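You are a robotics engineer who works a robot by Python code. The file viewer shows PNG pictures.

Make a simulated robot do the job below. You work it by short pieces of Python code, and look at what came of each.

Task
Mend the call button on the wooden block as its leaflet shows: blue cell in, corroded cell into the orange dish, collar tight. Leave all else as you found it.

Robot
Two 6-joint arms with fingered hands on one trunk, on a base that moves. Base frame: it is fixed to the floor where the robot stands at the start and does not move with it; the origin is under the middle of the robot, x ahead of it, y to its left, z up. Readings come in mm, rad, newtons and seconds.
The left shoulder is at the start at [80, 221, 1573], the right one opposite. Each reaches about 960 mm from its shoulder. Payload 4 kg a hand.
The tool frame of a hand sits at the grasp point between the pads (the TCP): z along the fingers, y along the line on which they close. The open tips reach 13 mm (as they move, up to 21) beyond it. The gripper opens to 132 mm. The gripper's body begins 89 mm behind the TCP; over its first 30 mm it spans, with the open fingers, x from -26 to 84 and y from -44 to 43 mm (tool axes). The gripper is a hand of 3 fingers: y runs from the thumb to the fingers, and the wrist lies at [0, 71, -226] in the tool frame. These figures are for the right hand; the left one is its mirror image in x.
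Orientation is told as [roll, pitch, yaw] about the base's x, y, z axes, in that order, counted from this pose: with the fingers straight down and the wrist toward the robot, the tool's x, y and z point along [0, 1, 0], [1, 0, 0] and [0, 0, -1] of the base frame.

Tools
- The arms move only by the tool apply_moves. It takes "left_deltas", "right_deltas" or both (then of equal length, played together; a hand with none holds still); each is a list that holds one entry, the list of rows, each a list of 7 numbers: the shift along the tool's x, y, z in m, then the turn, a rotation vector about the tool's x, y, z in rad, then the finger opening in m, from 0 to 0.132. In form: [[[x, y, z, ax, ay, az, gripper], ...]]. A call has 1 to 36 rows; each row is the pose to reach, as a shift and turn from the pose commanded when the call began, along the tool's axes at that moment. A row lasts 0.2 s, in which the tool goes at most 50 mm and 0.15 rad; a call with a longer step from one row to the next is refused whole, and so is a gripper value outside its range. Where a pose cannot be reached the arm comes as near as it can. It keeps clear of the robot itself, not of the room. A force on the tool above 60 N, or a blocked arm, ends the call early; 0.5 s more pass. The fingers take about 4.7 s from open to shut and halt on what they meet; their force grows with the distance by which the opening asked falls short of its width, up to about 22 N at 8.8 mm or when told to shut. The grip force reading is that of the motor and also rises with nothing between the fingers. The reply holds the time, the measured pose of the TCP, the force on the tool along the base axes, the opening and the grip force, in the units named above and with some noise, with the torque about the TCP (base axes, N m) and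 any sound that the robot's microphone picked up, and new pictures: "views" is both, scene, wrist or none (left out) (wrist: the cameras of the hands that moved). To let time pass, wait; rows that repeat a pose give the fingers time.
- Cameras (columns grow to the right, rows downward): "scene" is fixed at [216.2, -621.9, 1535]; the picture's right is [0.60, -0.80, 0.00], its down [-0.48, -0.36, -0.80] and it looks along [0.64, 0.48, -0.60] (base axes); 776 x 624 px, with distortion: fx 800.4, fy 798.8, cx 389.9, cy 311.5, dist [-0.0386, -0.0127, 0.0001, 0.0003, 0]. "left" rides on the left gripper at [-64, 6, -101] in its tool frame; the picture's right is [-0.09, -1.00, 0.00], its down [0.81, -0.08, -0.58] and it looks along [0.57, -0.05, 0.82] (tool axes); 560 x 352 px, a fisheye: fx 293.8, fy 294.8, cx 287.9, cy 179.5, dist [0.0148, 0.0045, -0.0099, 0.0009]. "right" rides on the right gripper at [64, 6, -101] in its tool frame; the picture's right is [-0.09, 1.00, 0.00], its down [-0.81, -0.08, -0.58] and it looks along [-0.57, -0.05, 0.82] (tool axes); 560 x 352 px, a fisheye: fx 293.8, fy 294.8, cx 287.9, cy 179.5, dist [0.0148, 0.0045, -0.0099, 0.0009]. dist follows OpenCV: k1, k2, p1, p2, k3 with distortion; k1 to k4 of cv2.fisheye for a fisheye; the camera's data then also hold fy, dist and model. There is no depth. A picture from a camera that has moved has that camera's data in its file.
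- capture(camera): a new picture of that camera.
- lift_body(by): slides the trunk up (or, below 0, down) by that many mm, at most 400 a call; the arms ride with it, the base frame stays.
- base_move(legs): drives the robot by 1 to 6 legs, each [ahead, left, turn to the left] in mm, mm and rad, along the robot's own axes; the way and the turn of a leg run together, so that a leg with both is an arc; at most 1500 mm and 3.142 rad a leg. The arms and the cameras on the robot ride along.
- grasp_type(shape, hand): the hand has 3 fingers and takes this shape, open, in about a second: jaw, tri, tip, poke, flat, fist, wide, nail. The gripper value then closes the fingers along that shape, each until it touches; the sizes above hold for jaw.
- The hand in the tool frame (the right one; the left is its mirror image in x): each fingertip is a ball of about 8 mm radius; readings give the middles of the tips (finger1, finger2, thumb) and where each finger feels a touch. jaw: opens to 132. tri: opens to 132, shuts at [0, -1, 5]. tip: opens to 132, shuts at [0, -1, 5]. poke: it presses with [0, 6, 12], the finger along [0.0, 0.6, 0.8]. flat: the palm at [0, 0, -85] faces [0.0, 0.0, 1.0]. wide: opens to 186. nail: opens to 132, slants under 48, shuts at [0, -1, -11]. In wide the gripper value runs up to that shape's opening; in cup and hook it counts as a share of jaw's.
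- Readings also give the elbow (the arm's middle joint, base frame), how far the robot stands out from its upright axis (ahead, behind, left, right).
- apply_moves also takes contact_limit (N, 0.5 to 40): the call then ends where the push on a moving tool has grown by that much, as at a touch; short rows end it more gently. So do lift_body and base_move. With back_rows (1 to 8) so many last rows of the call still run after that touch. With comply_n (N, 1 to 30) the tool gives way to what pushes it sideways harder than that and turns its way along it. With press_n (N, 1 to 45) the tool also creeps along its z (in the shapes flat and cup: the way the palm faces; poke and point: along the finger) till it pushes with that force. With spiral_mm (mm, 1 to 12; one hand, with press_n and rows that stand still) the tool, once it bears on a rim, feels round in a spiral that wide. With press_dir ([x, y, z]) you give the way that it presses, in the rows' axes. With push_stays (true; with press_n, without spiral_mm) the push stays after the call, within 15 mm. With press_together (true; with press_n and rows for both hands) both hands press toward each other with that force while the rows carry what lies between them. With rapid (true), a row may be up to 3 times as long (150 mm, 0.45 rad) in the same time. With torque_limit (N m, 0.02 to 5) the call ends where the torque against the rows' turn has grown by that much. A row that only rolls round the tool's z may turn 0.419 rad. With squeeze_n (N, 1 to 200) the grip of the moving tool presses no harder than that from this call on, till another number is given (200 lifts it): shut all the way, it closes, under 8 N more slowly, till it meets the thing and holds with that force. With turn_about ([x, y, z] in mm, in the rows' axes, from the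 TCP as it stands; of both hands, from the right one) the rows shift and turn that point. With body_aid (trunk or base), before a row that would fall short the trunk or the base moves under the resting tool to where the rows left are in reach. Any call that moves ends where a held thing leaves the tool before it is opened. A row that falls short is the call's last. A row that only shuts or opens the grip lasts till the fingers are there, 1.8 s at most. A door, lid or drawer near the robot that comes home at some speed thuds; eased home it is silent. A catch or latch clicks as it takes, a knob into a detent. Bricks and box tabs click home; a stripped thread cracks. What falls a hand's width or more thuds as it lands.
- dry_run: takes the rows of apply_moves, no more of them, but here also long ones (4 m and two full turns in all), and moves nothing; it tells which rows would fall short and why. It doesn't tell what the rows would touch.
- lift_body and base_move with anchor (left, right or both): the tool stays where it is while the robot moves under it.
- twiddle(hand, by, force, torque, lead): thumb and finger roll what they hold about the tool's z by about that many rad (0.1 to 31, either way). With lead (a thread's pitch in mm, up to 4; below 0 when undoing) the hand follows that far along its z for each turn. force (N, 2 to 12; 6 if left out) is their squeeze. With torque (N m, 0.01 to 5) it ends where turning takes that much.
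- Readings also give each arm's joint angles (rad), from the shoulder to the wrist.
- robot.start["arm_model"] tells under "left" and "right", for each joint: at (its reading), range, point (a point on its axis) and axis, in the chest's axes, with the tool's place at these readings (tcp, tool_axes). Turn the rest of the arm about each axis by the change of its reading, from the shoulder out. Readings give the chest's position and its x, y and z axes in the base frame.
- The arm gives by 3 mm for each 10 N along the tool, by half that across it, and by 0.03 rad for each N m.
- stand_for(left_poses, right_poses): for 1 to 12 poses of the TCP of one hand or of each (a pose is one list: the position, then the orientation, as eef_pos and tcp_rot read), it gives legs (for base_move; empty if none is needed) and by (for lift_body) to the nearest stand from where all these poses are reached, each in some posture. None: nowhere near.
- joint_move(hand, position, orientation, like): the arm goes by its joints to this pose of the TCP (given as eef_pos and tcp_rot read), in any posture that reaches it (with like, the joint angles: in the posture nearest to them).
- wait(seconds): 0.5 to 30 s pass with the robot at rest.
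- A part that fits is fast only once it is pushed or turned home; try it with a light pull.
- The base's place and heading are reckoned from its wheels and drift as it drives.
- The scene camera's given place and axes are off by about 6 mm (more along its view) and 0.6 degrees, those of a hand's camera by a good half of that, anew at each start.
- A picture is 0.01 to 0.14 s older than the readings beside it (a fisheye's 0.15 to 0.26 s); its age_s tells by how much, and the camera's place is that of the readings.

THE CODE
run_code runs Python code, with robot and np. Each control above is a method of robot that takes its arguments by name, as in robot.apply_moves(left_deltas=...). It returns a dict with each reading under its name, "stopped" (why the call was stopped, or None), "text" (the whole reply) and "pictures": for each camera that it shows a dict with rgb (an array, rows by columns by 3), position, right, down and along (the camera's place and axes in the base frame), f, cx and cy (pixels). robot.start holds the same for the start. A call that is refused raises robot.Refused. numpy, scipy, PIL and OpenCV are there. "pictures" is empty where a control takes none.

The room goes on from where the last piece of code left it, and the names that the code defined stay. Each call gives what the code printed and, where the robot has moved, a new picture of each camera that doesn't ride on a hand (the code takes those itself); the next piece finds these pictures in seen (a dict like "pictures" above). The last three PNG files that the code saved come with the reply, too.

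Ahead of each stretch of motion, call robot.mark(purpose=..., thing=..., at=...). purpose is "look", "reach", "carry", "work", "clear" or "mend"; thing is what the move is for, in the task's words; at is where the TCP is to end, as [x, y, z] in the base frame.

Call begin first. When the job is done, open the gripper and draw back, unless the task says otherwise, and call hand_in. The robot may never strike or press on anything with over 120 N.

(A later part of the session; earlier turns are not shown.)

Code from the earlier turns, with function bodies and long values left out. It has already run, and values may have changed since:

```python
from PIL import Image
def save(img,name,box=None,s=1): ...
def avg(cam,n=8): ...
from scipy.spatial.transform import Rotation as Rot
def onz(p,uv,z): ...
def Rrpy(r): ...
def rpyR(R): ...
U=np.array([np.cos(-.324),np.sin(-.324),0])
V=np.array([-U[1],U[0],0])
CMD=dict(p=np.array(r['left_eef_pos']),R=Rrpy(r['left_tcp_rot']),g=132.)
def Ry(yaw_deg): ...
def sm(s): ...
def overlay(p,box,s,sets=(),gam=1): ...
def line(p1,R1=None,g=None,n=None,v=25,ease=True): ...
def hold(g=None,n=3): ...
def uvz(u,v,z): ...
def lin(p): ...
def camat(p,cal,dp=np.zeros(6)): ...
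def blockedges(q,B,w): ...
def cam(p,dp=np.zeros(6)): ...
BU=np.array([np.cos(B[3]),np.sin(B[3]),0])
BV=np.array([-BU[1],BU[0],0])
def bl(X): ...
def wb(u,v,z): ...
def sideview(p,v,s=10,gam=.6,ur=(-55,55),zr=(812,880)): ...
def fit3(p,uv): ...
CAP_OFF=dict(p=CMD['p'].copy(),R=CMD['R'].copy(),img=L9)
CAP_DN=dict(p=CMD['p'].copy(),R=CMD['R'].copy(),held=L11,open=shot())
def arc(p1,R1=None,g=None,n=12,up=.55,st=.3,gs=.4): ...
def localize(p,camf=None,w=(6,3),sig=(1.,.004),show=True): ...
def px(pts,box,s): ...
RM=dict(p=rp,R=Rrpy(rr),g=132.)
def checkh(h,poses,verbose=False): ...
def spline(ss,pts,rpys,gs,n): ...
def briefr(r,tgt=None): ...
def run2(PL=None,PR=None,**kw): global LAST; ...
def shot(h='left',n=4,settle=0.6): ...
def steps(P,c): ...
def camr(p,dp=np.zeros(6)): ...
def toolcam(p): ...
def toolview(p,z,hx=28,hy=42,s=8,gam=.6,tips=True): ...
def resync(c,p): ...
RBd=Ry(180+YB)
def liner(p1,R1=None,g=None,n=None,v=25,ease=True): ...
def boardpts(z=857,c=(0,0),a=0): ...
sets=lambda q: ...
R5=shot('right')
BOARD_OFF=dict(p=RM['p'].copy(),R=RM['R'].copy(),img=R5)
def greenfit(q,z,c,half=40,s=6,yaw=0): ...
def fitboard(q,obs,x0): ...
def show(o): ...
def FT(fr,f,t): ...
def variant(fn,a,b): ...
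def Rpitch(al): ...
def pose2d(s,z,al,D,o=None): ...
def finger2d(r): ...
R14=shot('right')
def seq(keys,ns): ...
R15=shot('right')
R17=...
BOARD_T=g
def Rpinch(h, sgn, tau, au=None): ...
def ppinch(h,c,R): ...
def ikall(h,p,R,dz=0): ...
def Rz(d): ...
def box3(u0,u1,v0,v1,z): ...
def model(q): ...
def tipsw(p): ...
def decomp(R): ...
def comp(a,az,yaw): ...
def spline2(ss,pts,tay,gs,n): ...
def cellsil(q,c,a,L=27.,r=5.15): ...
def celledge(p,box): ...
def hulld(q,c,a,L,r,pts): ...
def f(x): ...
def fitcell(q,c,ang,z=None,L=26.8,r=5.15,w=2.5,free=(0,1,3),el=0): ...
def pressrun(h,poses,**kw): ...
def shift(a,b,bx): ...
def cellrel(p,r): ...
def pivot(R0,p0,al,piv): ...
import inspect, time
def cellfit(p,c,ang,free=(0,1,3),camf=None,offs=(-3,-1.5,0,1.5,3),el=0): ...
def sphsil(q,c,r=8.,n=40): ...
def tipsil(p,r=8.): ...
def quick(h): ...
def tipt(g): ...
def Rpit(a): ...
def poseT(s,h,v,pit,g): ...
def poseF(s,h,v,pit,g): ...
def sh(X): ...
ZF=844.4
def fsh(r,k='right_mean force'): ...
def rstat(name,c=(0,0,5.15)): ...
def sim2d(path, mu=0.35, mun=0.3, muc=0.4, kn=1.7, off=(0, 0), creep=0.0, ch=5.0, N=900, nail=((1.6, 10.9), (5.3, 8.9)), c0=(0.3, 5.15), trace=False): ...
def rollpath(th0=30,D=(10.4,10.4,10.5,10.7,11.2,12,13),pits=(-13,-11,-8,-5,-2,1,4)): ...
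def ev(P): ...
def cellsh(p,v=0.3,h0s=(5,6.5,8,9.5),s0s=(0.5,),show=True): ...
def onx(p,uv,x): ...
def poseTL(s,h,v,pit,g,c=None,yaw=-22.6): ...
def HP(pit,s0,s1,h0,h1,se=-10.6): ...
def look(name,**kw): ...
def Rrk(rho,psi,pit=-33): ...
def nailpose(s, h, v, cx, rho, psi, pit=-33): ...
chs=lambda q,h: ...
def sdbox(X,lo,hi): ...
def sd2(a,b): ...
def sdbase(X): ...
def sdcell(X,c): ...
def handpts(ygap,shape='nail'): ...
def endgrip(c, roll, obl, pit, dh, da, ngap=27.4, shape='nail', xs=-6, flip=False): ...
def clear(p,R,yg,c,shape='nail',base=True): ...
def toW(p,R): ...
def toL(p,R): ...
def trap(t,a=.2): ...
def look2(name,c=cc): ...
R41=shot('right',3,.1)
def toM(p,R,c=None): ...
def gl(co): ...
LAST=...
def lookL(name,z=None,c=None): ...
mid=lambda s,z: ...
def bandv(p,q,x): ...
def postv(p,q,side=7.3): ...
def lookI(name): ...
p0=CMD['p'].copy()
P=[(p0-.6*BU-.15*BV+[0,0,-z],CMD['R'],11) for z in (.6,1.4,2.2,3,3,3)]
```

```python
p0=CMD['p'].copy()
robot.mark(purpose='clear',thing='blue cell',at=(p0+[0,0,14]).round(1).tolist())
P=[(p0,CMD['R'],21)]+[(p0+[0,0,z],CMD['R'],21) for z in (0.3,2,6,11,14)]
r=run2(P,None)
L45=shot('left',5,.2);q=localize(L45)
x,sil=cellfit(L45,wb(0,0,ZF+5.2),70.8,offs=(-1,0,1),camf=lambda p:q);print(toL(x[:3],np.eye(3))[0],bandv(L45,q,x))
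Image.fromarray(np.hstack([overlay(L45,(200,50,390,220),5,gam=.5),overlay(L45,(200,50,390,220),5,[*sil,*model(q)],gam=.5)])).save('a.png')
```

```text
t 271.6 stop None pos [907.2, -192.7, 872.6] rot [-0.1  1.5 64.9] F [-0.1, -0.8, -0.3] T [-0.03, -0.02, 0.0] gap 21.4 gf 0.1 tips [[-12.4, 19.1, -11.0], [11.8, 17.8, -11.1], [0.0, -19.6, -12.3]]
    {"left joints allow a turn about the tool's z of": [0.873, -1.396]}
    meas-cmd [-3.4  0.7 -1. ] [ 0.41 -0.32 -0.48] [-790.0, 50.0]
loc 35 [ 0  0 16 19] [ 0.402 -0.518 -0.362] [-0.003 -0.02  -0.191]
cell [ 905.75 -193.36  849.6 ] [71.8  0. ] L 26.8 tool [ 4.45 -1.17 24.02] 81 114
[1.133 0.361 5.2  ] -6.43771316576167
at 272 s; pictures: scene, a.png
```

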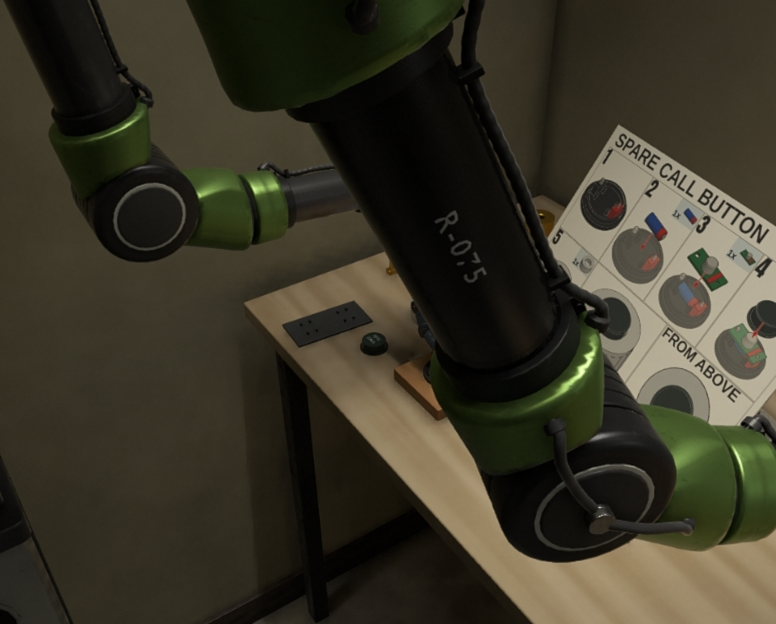

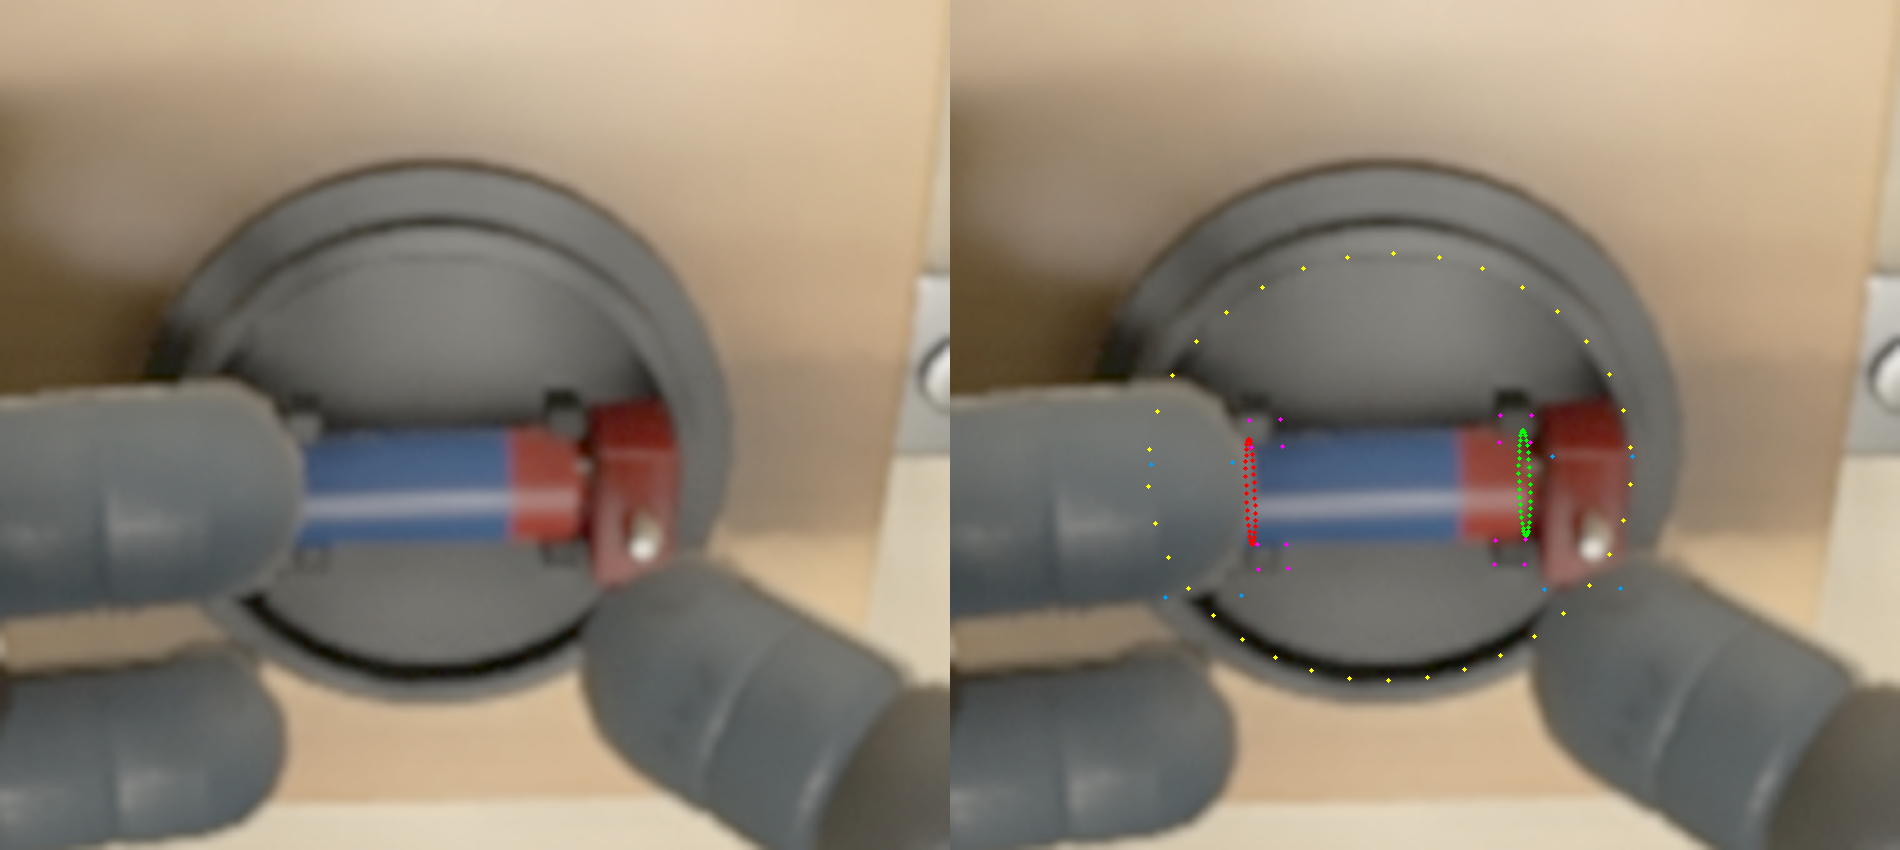

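```python
R42=shot('right',3,0);q=camr(R42);print(shift(R41,R42,(260,162,275,182)),LAST['right_finger_gap'],LAST.get('right_touch'))
for uv in [(500,62),(485,150),(505,400),(700,468),(1120,170),(1075,300),(800,70)]:
    X=np.ravel(onz(q,np.array([uv])/2.5,838.3));print(uv,round(X@U),round(X@V))
for uv in [(545,200),(555,380),(700,395),(1020,250)]:
    X=np.ravel(onz(q,np.array([uv])/2.5,821));print('floor',uv,round(X@U),round(X@V))
print(RM['p']@U,RM['p']@V,CAP_DN,CAP_OFF,BOARD_T,BOARD_OFF)
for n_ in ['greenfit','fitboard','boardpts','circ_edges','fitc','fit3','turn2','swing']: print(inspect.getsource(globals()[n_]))
```

```text
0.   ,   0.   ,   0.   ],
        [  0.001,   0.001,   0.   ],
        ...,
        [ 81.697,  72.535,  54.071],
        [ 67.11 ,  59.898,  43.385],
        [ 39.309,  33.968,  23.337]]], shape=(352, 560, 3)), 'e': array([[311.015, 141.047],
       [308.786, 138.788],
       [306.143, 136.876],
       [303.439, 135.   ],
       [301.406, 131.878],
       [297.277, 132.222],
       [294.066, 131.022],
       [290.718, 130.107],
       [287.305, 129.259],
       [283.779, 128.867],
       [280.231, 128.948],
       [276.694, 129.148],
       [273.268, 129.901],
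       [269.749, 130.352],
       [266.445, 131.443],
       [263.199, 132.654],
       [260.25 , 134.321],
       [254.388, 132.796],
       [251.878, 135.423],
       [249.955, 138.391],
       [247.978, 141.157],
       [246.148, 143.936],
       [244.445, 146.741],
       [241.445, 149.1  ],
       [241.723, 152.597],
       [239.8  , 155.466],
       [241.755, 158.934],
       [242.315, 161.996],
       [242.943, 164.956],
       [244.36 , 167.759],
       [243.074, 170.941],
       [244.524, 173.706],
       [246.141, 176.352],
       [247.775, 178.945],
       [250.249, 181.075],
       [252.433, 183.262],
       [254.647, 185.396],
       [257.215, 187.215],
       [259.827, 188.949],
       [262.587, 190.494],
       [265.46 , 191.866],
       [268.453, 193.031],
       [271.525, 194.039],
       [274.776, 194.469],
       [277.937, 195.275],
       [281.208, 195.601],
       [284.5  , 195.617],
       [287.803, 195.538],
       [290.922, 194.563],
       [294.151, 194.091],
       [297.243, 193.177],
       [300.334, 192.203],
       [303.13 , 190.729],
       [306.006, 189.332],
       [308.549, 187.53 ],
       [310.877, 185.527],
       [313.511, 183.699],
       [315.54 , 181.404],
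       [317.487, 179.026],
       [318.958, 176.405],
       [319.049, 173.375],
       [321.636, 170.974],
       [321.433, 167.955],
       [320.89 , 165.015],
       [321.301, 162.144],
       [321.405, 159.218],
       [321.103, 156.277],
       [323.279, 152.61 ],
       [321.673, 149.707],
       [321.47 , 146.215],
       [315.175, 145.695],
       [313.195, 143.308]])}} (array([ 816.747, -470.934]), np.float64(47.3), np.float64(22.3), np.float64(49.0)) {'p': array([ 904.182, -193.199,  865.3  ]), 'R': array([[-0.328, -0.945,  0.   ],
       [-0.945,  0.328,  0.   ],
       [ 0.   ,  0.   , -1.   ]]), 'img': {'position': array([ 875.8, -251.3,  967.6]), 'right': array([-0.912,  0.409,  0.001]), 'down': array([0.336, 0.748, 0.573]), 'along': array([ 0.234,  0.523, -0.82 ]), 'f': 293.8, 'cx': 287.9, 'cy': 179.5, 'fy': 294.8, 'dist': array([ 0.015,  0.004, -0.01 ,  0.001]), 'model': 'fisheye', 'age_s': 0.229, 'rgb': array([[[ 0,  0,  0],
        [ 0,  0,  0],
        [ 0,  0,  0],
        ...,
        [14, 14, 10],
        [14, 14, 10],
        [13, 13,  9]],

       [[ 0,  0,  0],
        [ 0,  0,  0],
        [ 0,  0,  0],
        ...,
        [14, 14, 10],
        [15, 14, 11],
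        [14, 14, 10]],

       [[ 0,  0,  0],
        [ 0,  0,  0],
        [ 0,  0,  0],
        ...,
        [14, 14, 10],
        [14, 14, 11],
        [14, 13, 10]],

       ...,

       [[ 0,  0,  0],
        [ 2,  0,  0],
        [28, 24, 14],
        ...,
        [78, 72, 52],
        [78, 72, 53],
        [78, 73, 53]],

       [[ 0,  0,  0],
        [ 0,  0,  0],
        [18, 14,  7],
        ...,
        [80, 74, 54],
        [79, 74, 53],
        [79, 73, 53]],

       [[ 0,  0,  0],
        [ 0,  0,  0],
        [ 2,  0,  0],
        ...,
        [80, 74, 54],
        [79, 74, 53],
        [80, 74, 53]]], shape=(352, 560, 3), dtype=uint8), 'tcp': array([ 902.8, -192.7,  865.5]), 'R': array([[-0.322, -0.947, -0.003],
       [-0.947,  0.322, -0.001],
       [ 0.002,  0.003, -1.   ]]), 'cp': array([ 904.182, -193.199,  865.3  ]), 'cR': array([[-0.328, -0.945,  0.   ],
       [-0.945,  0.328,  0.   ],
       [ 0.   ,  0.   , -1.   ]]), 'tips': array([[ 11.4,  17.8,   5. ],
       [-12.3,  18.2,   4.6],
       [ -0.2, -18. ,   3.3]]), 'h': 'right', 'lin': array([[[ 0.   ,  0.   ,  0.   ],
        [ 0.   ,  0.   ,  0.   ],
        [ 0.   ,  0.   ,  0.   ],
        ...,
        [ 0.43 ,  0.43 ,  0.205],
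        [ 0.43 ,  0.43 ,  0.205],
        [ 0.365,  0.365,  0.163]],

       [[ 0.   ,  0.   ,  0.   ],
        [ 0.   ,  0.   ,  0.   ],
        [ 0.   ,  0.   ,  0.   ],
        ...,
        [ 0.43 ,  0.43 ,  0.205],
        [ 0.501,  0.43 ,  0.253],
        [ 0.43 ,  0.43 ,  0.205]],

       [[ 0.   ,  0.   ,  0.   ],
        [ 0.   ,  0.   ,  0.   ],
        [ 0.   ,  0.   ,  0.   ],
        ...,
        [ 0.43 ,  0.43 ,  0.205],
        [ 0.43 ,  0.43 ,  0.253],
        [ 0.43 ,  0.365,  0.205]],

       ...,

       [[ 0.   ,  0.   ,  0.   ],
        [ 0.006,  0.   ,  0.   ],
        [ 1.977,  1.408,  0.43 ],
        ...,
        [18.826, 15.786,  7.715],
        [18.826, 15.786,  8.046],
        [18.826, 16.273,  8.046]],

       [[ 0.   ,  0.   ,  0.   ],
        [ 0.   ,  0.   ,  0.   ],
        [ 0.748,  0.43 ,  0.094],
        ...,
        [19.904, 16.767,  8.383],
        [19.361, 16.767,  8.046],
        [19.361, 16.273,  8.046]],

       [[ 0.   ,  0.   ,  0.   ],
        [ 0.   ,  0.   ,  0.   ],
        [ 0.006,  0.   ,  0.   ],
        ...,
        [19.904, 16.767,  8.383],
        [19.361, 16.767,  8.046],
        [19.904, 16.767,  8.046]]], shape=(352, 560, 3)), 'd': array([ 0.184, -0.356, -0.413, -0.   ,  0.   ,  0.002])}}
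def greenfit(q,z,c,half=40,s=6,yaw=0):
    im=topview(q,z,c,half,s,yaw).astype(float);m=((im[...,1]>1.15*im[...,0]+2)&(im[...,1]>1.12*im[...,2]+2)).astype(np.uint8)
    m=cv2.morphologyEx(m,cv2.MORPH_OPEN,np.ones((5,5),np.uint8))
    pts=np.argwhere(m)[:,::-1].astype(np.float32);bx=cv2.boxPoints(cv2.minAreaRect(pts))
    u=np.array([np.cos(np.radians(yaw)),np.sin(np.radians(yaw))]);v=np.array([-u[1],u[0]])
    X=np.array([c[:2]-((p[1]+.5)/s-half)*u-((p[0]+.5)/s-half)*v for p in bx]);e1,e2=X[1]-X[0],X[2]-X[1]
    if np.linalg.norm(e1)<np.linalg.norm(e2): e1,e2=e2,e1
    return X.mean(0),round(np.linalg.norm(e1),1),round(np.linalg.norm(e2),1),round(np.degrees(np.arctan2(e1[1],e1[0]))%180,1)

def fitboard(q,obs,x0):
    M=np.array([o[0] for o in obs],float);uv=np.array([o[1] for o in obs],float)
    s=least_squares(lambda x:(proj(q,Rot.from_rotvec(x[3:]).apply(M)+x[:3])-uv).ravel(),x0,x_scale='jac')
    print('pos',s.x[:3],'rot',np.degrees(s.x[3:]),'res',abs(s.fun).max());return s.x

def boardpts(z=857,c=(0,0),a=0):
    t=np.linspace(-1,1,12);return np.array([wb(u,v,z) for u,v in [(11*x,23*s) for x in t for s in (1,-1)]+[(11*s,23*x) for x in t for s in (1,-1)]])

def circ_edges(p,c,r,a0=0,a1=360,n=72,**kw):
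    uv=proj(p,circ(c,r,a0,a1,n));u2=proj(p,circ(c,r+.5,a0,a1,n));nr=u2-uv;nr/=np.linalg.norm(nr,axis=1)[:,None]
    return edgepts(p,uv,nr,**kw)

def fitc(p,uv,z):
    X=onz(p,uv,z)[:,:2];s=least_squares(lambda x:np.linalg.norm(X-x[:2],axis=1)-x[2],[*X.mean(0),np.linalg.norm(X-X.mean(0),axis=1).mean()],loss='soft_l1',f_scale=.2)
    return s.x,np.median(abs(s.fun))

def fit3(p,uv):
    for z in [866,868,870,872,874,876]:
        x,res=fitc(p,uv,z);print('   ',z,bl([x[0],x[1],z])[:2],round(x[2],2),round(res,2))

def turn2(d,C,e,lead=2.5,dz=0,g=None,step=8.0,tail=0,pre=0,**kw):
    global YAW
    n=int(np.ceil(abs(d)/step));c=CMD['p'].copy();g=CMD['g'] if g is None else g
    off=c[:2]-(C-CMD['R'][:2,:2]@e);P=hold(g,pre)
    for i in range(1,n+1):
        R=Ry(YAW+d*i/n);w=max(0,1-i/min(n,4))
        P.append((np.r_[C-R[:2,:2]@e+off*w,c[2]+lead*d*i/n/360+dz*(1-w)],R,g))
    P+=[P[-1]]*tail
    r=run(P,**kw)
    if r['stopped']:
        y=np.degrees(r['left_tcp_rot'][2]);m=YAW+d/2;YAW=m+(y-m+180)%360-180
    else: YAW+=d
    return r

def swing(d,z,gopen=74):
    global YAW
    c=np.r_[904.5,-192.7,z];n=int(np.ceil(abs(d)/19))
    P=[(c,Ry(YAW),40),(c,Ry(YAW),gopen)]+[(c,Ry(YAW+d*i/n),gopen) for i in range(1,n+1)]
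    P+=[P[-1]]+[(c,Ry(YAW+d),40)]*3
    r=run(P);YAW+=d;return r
at 272 s; pictures: none, as the robot has not moved
```

```python
print(shift(R41,R42,(260,162,275,182)),LAST['right_finger_gap'],LAST.get('right_touch'))
for uv in [(500,62),(485,150),(505,400),(700,468),(1120,170),(1075,300),(800,70)]:
    X=np.ravel(onz(q,np.array([uv])/2.5,838.3));print(uv,round(X@U),round(X@V))
for uv in [(545,200),(555,380),(700,395),(1020,250)]:
    X=np.ravel(onz(q,np.array([uv])/2.5,821));print('floor',uv,round(X@U),round(X@V))
print(RM['p']@U,RM['p']@V,[(k,v if k=='p' else '') for k,v in CAP_DN.items()],[(k,v if k=='p' else '') for k,v in CAP_OFF.items()])
Image.fromarray(np.hstack([overlay(R5,(200,70,370,220),5,gam=.6),overlay(R17,(200,50,370,200),5,gam=.6)])).save('a.png')
Image.fromarray(np.hstack([overlay(R15,(200,70,370,240),5,gam=.6),overlay(R14,(200,70,370,240),5,gam=.6)])).save('b.png')
```

```text
(array([ 1.02, -0.12]), 0.997) 15.4 [None, [-7.6, 13.3, -2.6], [-4.6, -14.9, -1.7]]
(500, 62) 1009 -539
(485, 150) 1024 -542
(505, 400) 1082 -542
(700, 468) 1097 -499
(1120, 170) 1010 -436
(1075, 300) 1038 -433
(800, 70) 1006 -493
floor (545, 200) 1043 -536
floor (555, 380) 1091 -535
floor (700, 395) 1091 -500
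floor (1020, 250) 1039 -439
1045.9999999999998 -499.99999999999994 [('p', array([914.383, -66.567, 834.8  ])), ('R', ''), ('held', ''), ('open', '')] [('p', array([ 905.37 , -193.866,  875.5  ])), ('R', ''), ('img', '')]
at 272 s; pictures: a.png, b.png
```

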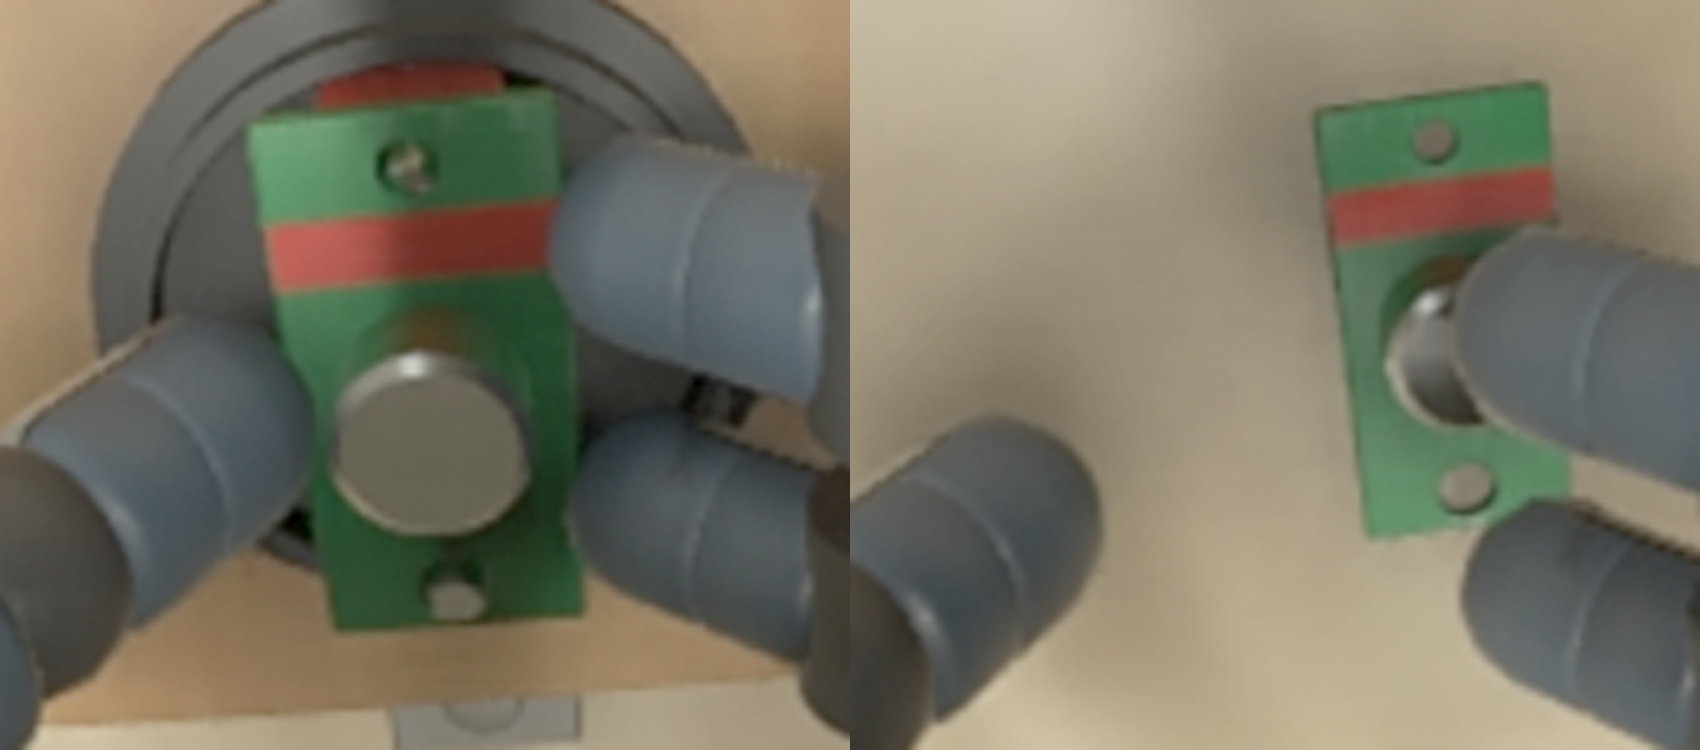

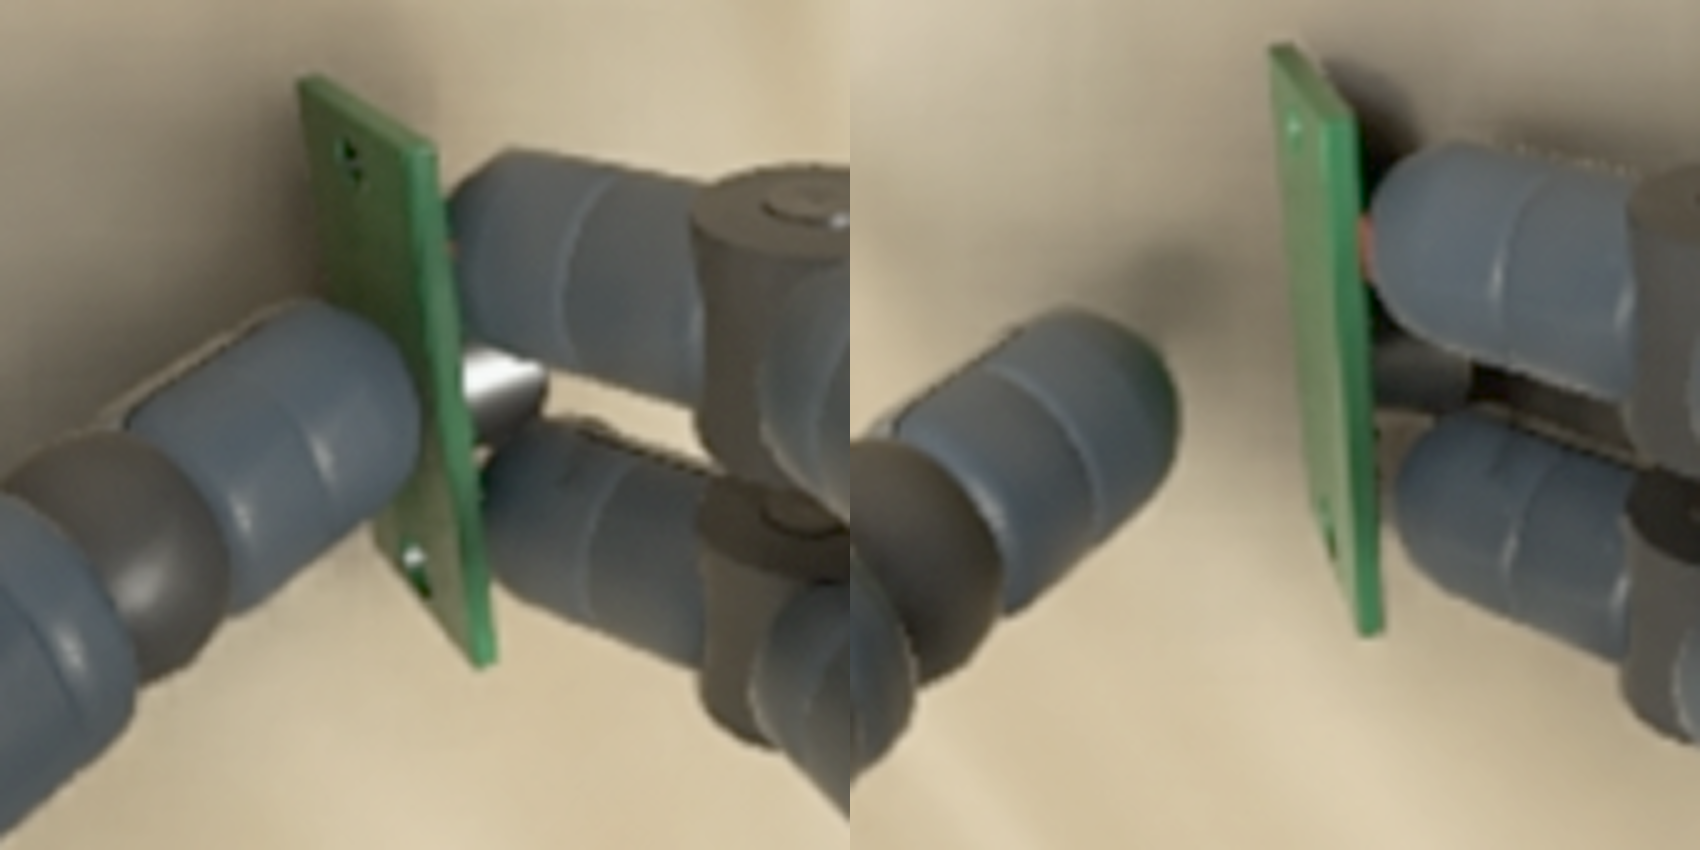

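```python
pd=uvz(1048,-493,828.5)
PR=liner(pd,n=7);PR+=[PR[-1]]+[(pd,RM['R'],23)]*3
PL=[];pc=np.r_[CAP_DN['p'][:2],872];rv=Rot.from_matrix(Ry(132)@CMD['R'].T).as_rotvec()
for i in range(1,12):
    s=trap(i/11);PL.append((CMD['p']+(pc-CMD['p'])*sm(i/11)+[0,0,8*np.sin(np.pi*i/11)],Rot.from_rotvec(rv*s).as_matrix()@CMD['R'],40))
print(steps(PL,CMD))
if checkh('left',PL)<.004 and checkh('right',PR)<.004:
    robot.mark(purpose='carry',thing='corroded cell',at=pd.round(1).tolist())
    r=run2(PL,PR)
    R43=shot('right',3,.3);L46=shot('left',3,0)
    save(R43['rgb'],'a.png',None,2);save(L46['rgb'],'b.png',None,2)
```

```text
(np.float64(17.25520630648918), 0.1322554442780384)
left ik worst 0.0 margin 0.462 maxstep 0.101 qend [ 0.215 -0.212  0.     1.7    0.539 -1.006  2.221]
right ik worst 0.0 margin 0.803 maxstep 0.054 qend [ 0.392  0.37   0.     0.838 -0.772 -0.753 -1.641]
t 274.3 stop None pos [910.6, -67.7, 872.0] rot [  0.   -0.1 131.6] F [-0.7, 0.0, -0.7] T [0.0, 0.0, -0.02] gap 39.9 gf 0.0 tips [[-11.6, 27.4, -11.1], [11.9, 28.7, -11.0], [-0.4, -29.6, -12.6]]
    {"left joints allow a turn about the tool's z of": [1.745, -0.524]}
    meas-cmd [-3.8 -1.1  0. ] [ 0.04  0.04 -0.45] [-790.0, 50.0]
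R t 274.3 stop None pos [828.9, -800.7, 832.2] rot [-11.3   3.2  82.8] F [-0.1, -0.1, -0.4] T [-0.01, -0.01, 0.02] gap 22.9 gf 0.2 tips [[12.3, 19.4, -10.7], [-12.6, 19.9, -11.3], [0.5, -21.3, -11.2]] trunk [-790.0, 50.0]
    {"right joints allow a turn about the tool's z of": [1.047, -0.524]}
    meas-cmd [-7.6  0.3  3.7] [-0.28  0.4  -0.93]
at 274 s; pictures: scene, a.png, b.png
```

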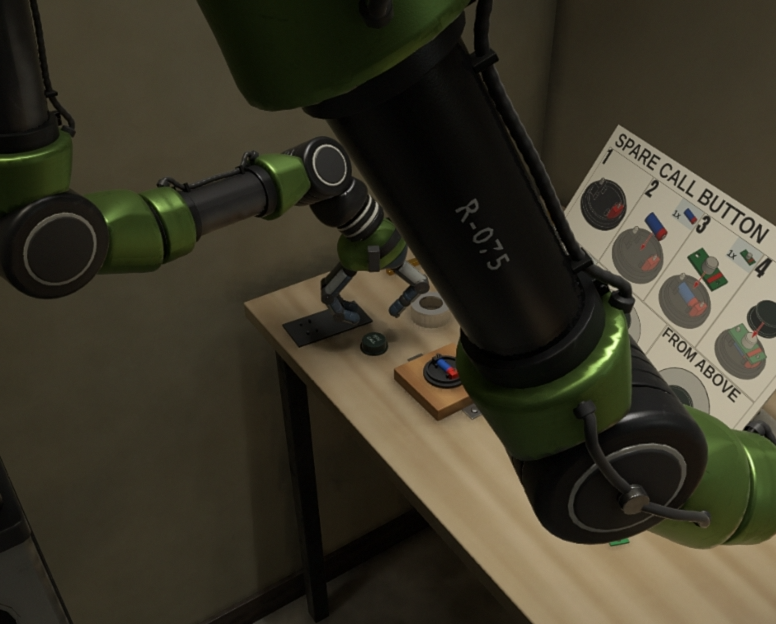

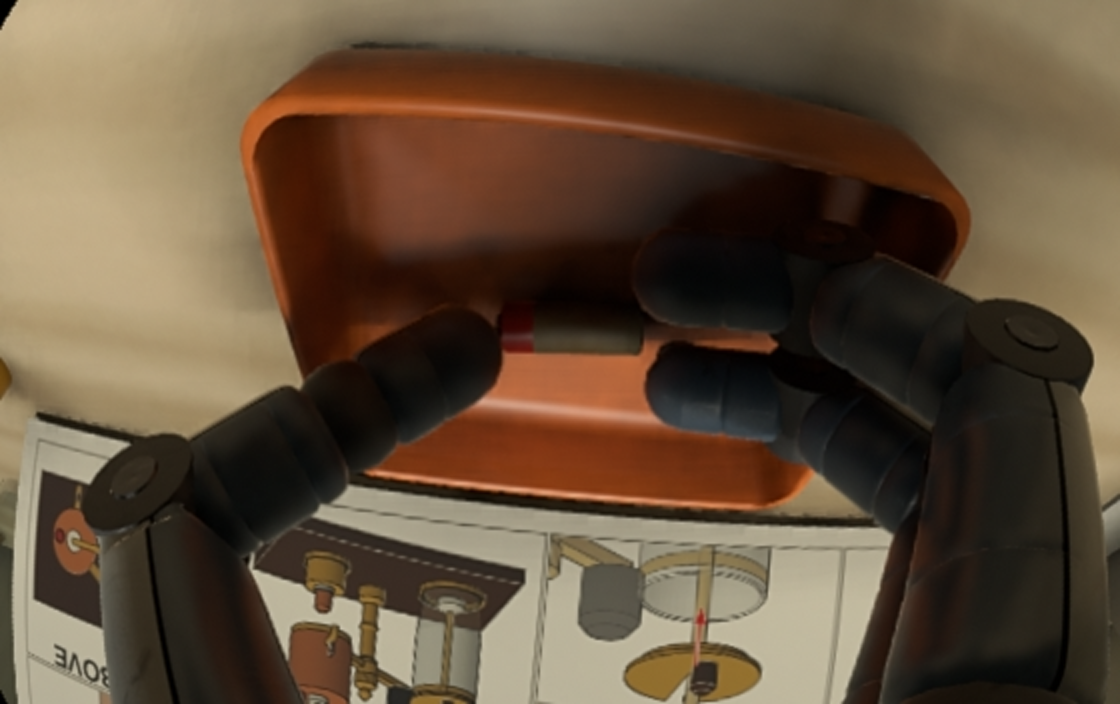

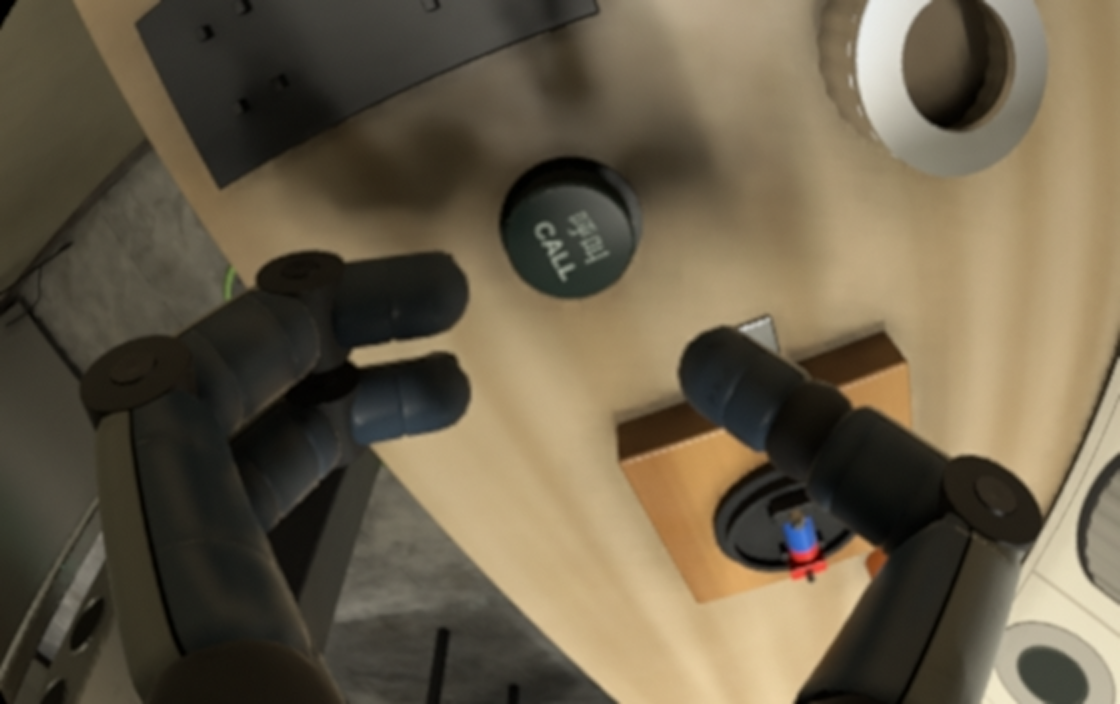

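```python
RM.update(p=np.array(LAST['right_eef_pos'])+[1.8,0,-.6],R=Rrpy(LAST['right_tcp_rot']))
Rbo=Rrpy(np.radians([0,1.7,139]));pbo=np.r_[BOARD_T[0],820]-Rbo@[10.8,-1.7,0];pbh=np.r_[pbo[:2],838]
d0=decomp(RM['R']);d1=decomp(Rbo);p0=RM['p'].copy()
PR=spline2([0,.2,.4,.65,.87,1],[p0,p0+[0,0,32]-4*U,uvz(995,-445,872),uvz(935,-300,866),np.r_[pbo[:2],852]-8*V,pbh],[d0,d0,(11,157,96),(6,150,122),(2.2,141,137),d1],[23,23,19.5,19.5,19.5,19.5],20)
robot.mark(purpose='reach',thing='green board (right) and cap (left)',at=pbo.round(1).tolist())
if checkh('right',PR)<.004 and steps(PR,RM)[0]<49:
    r=robot.grasp_type(shape='jaw',hand='left');LAST=r;CMD['g']=132.
    PL=hold(40,12)+line(np.r_[CAP_DN['p'][:2],852],g=40,n=8)
    r=run2(PL+[PL[-1]],PR+[PR[-1]])
    R44=shot('right',4,.2);L47=shot('left',4,0);q=camr(R44)
    zt=822.5-(r['right_eef_pos'][2]-RM['p'][2]);gf=greenfit(q,zt,np.r_[BOARD_T[0],0]);print(gf,RM['R'].T@(np.r_[gf[0],zt]-RM['p']))
    Image.fromarray(np.hstack([overlay(R44,(180,30,380,230),4.5,gam=.6),overlay(L47,(190,50,390,250),4.5,gam=.6)])).save('a.png')
```

```text
right ik worst 0.0 margin 0.802 maxstep 0.092 qend [-0.296 -0.106  0.     1.492 -0.588 -0.881 -2.18 ]
t 280.5 stop None pos [910.9, -66.4, 851.6] rot [  0.   -0.1 131.4] F [-0.6, 0.6, 0.2] T [0.01, 0.0, 0.06] gap 41.9 gf 0.0 tips [[-11.4, 28.5, 5.6], [12.0, 27.9, 5.1], [-0.8, -29.1, 4.0]]
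    {"left joints allow a turn about the tool's z of": [1.92, -0.524]}
    meas-cmd [-3.5  0.2 -0.4] [ 0.04  0.04 -0.56] [-790.0, 50.0]
R t 280.5 stop None pos [818.0, -463.5, 837.7] rot [  0.    1.7 139.3] F [-0.6, 0.3, 0.7] T [0.0, 0.02, -0.03] gap 20.3 gf 0.1 tips [[11.8, 18.0, -10.5], [-12.2, 18.1, -10.6], [-0.2, -19.5, -11.9]] trunk [-790.0, 50.0]
    {"right joints allow a turn about the tool's z of": [5.585, -0.349]}
    meas-cmd [-4.5 -1.8 -0.3] [0.03 0.03 0.34]
(array([ 817.21 , -471.642]), np.float64(45.7), np.float64(22.0), np.float64(48.8)) [11.03  -2.062 15.268]
at 281 s; pictures: scene, a.png
```

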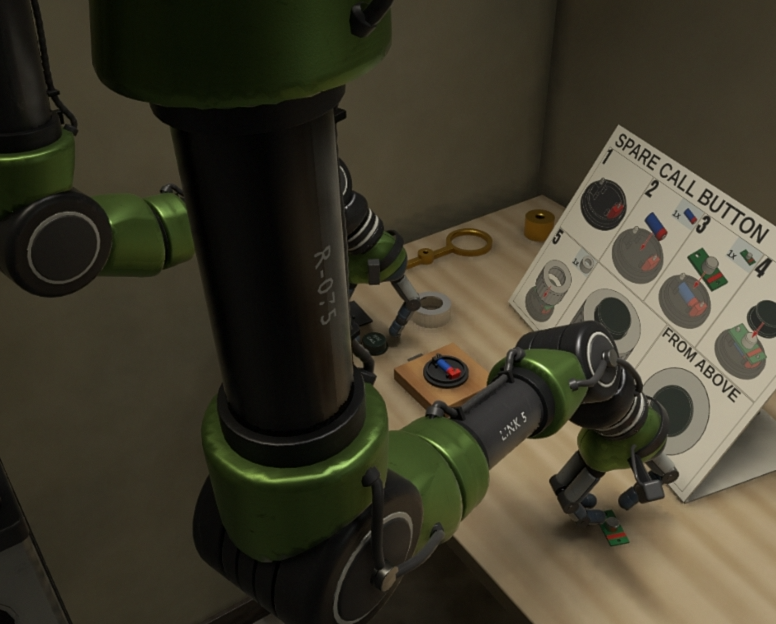

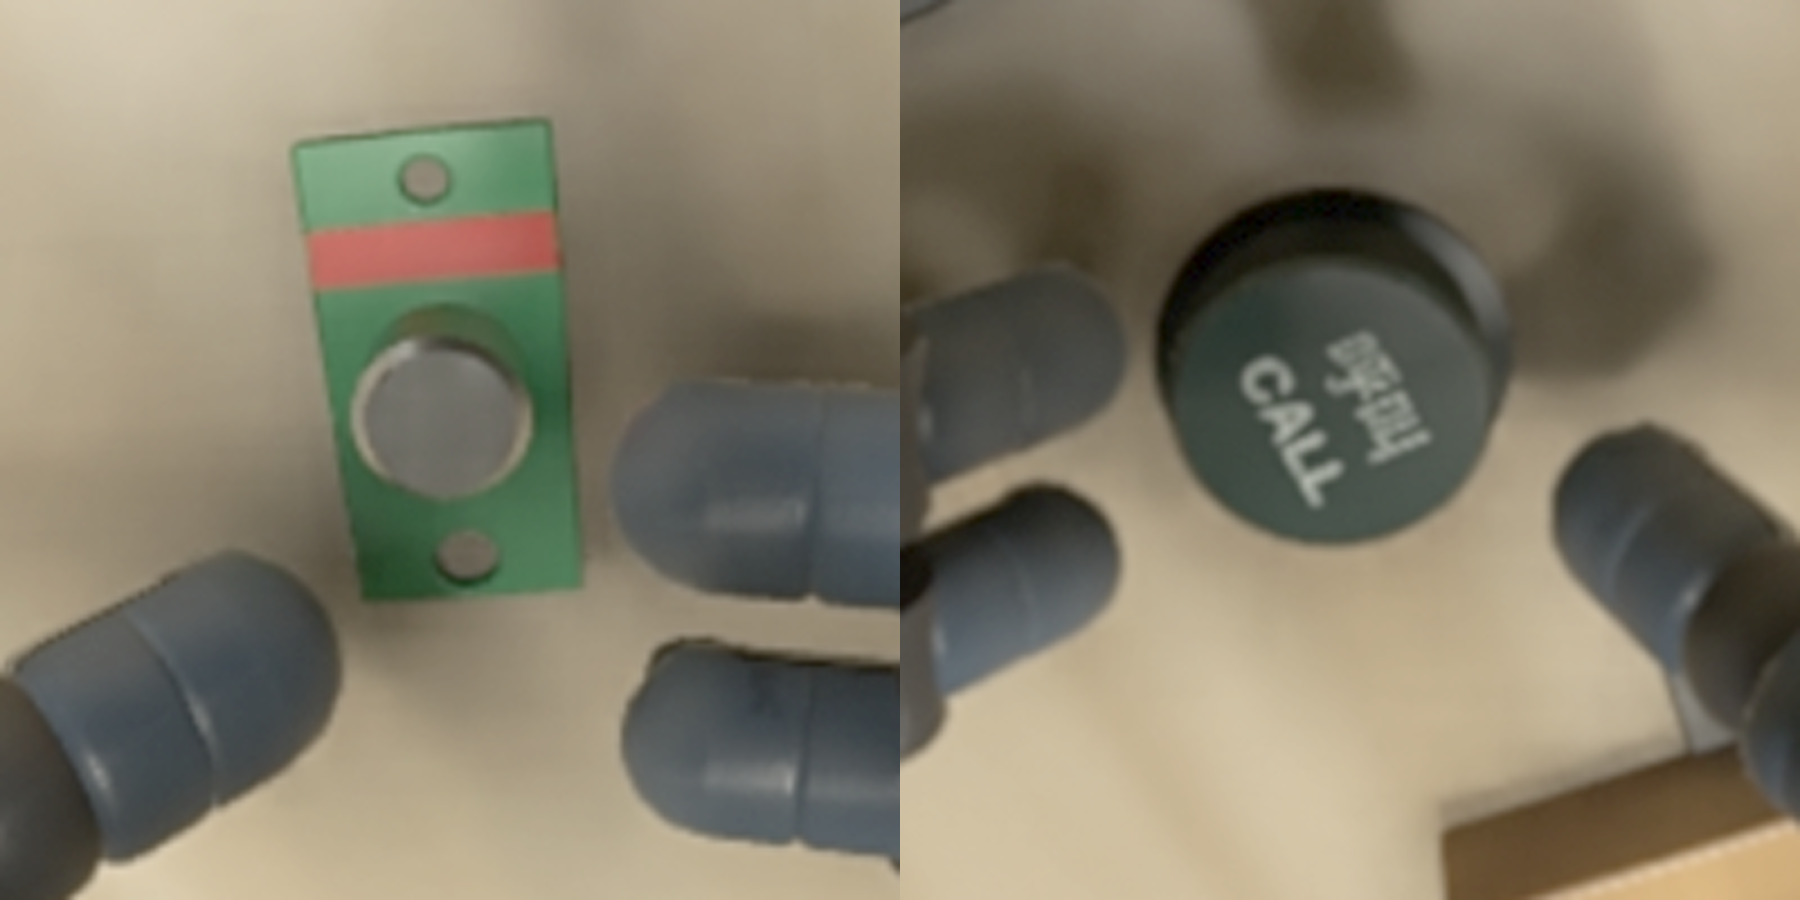

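```python
print(CMD, RM)
print(pbh, rpyR(Rbo), rpyR(RBd))
print([k for k in BOARD_OFF], {k:v for k,v in BOARD_OFF.items() if k in('p','R','g')})
```

```text
{'p': array([914.383, -66.567, 852.   ]), 'R': array([[-0.743, -0.669, -0.   ],
       [-0.669,  0.743,  0.   ],
       [ 0.   ,  0.   , -1.   ]]), 'g': 40} {'p': array([ 822.55 , -461.668,  838.   ]), 'R': array([[-0.656, -0.754,  0.022],
       [-0.755,  0.656, -0.019],
       [-0.   , -0.03 , -1.   ]]), 'g': 19.5}
[ 822.55  -461.668  838.   ] [0.    0.03  2.426] [0.    0.    2.807]
['p', 'R', 'img'] {'p': array([ 904.182, -193.199,  865.3  ]), 'R': array([[-0.328, -0.945,  0.   ],
       [-0.945,  0.328,  0.   ],
       [ 0.   ,  0.   , -1.   ]])}
at 281 s; pictures: none, as the robot has not moved
```

```python
R45=shot('right');L48=shot('left');S=avg('scene',4)
save(R45['rgb'],'a.png',s=2);save(L48['rgb'],'b.png',s=2);save(S['rgb'],'c.png',s=1.5)
```

```text
at 281 s; pictures: a.png, b.png, c.png
```

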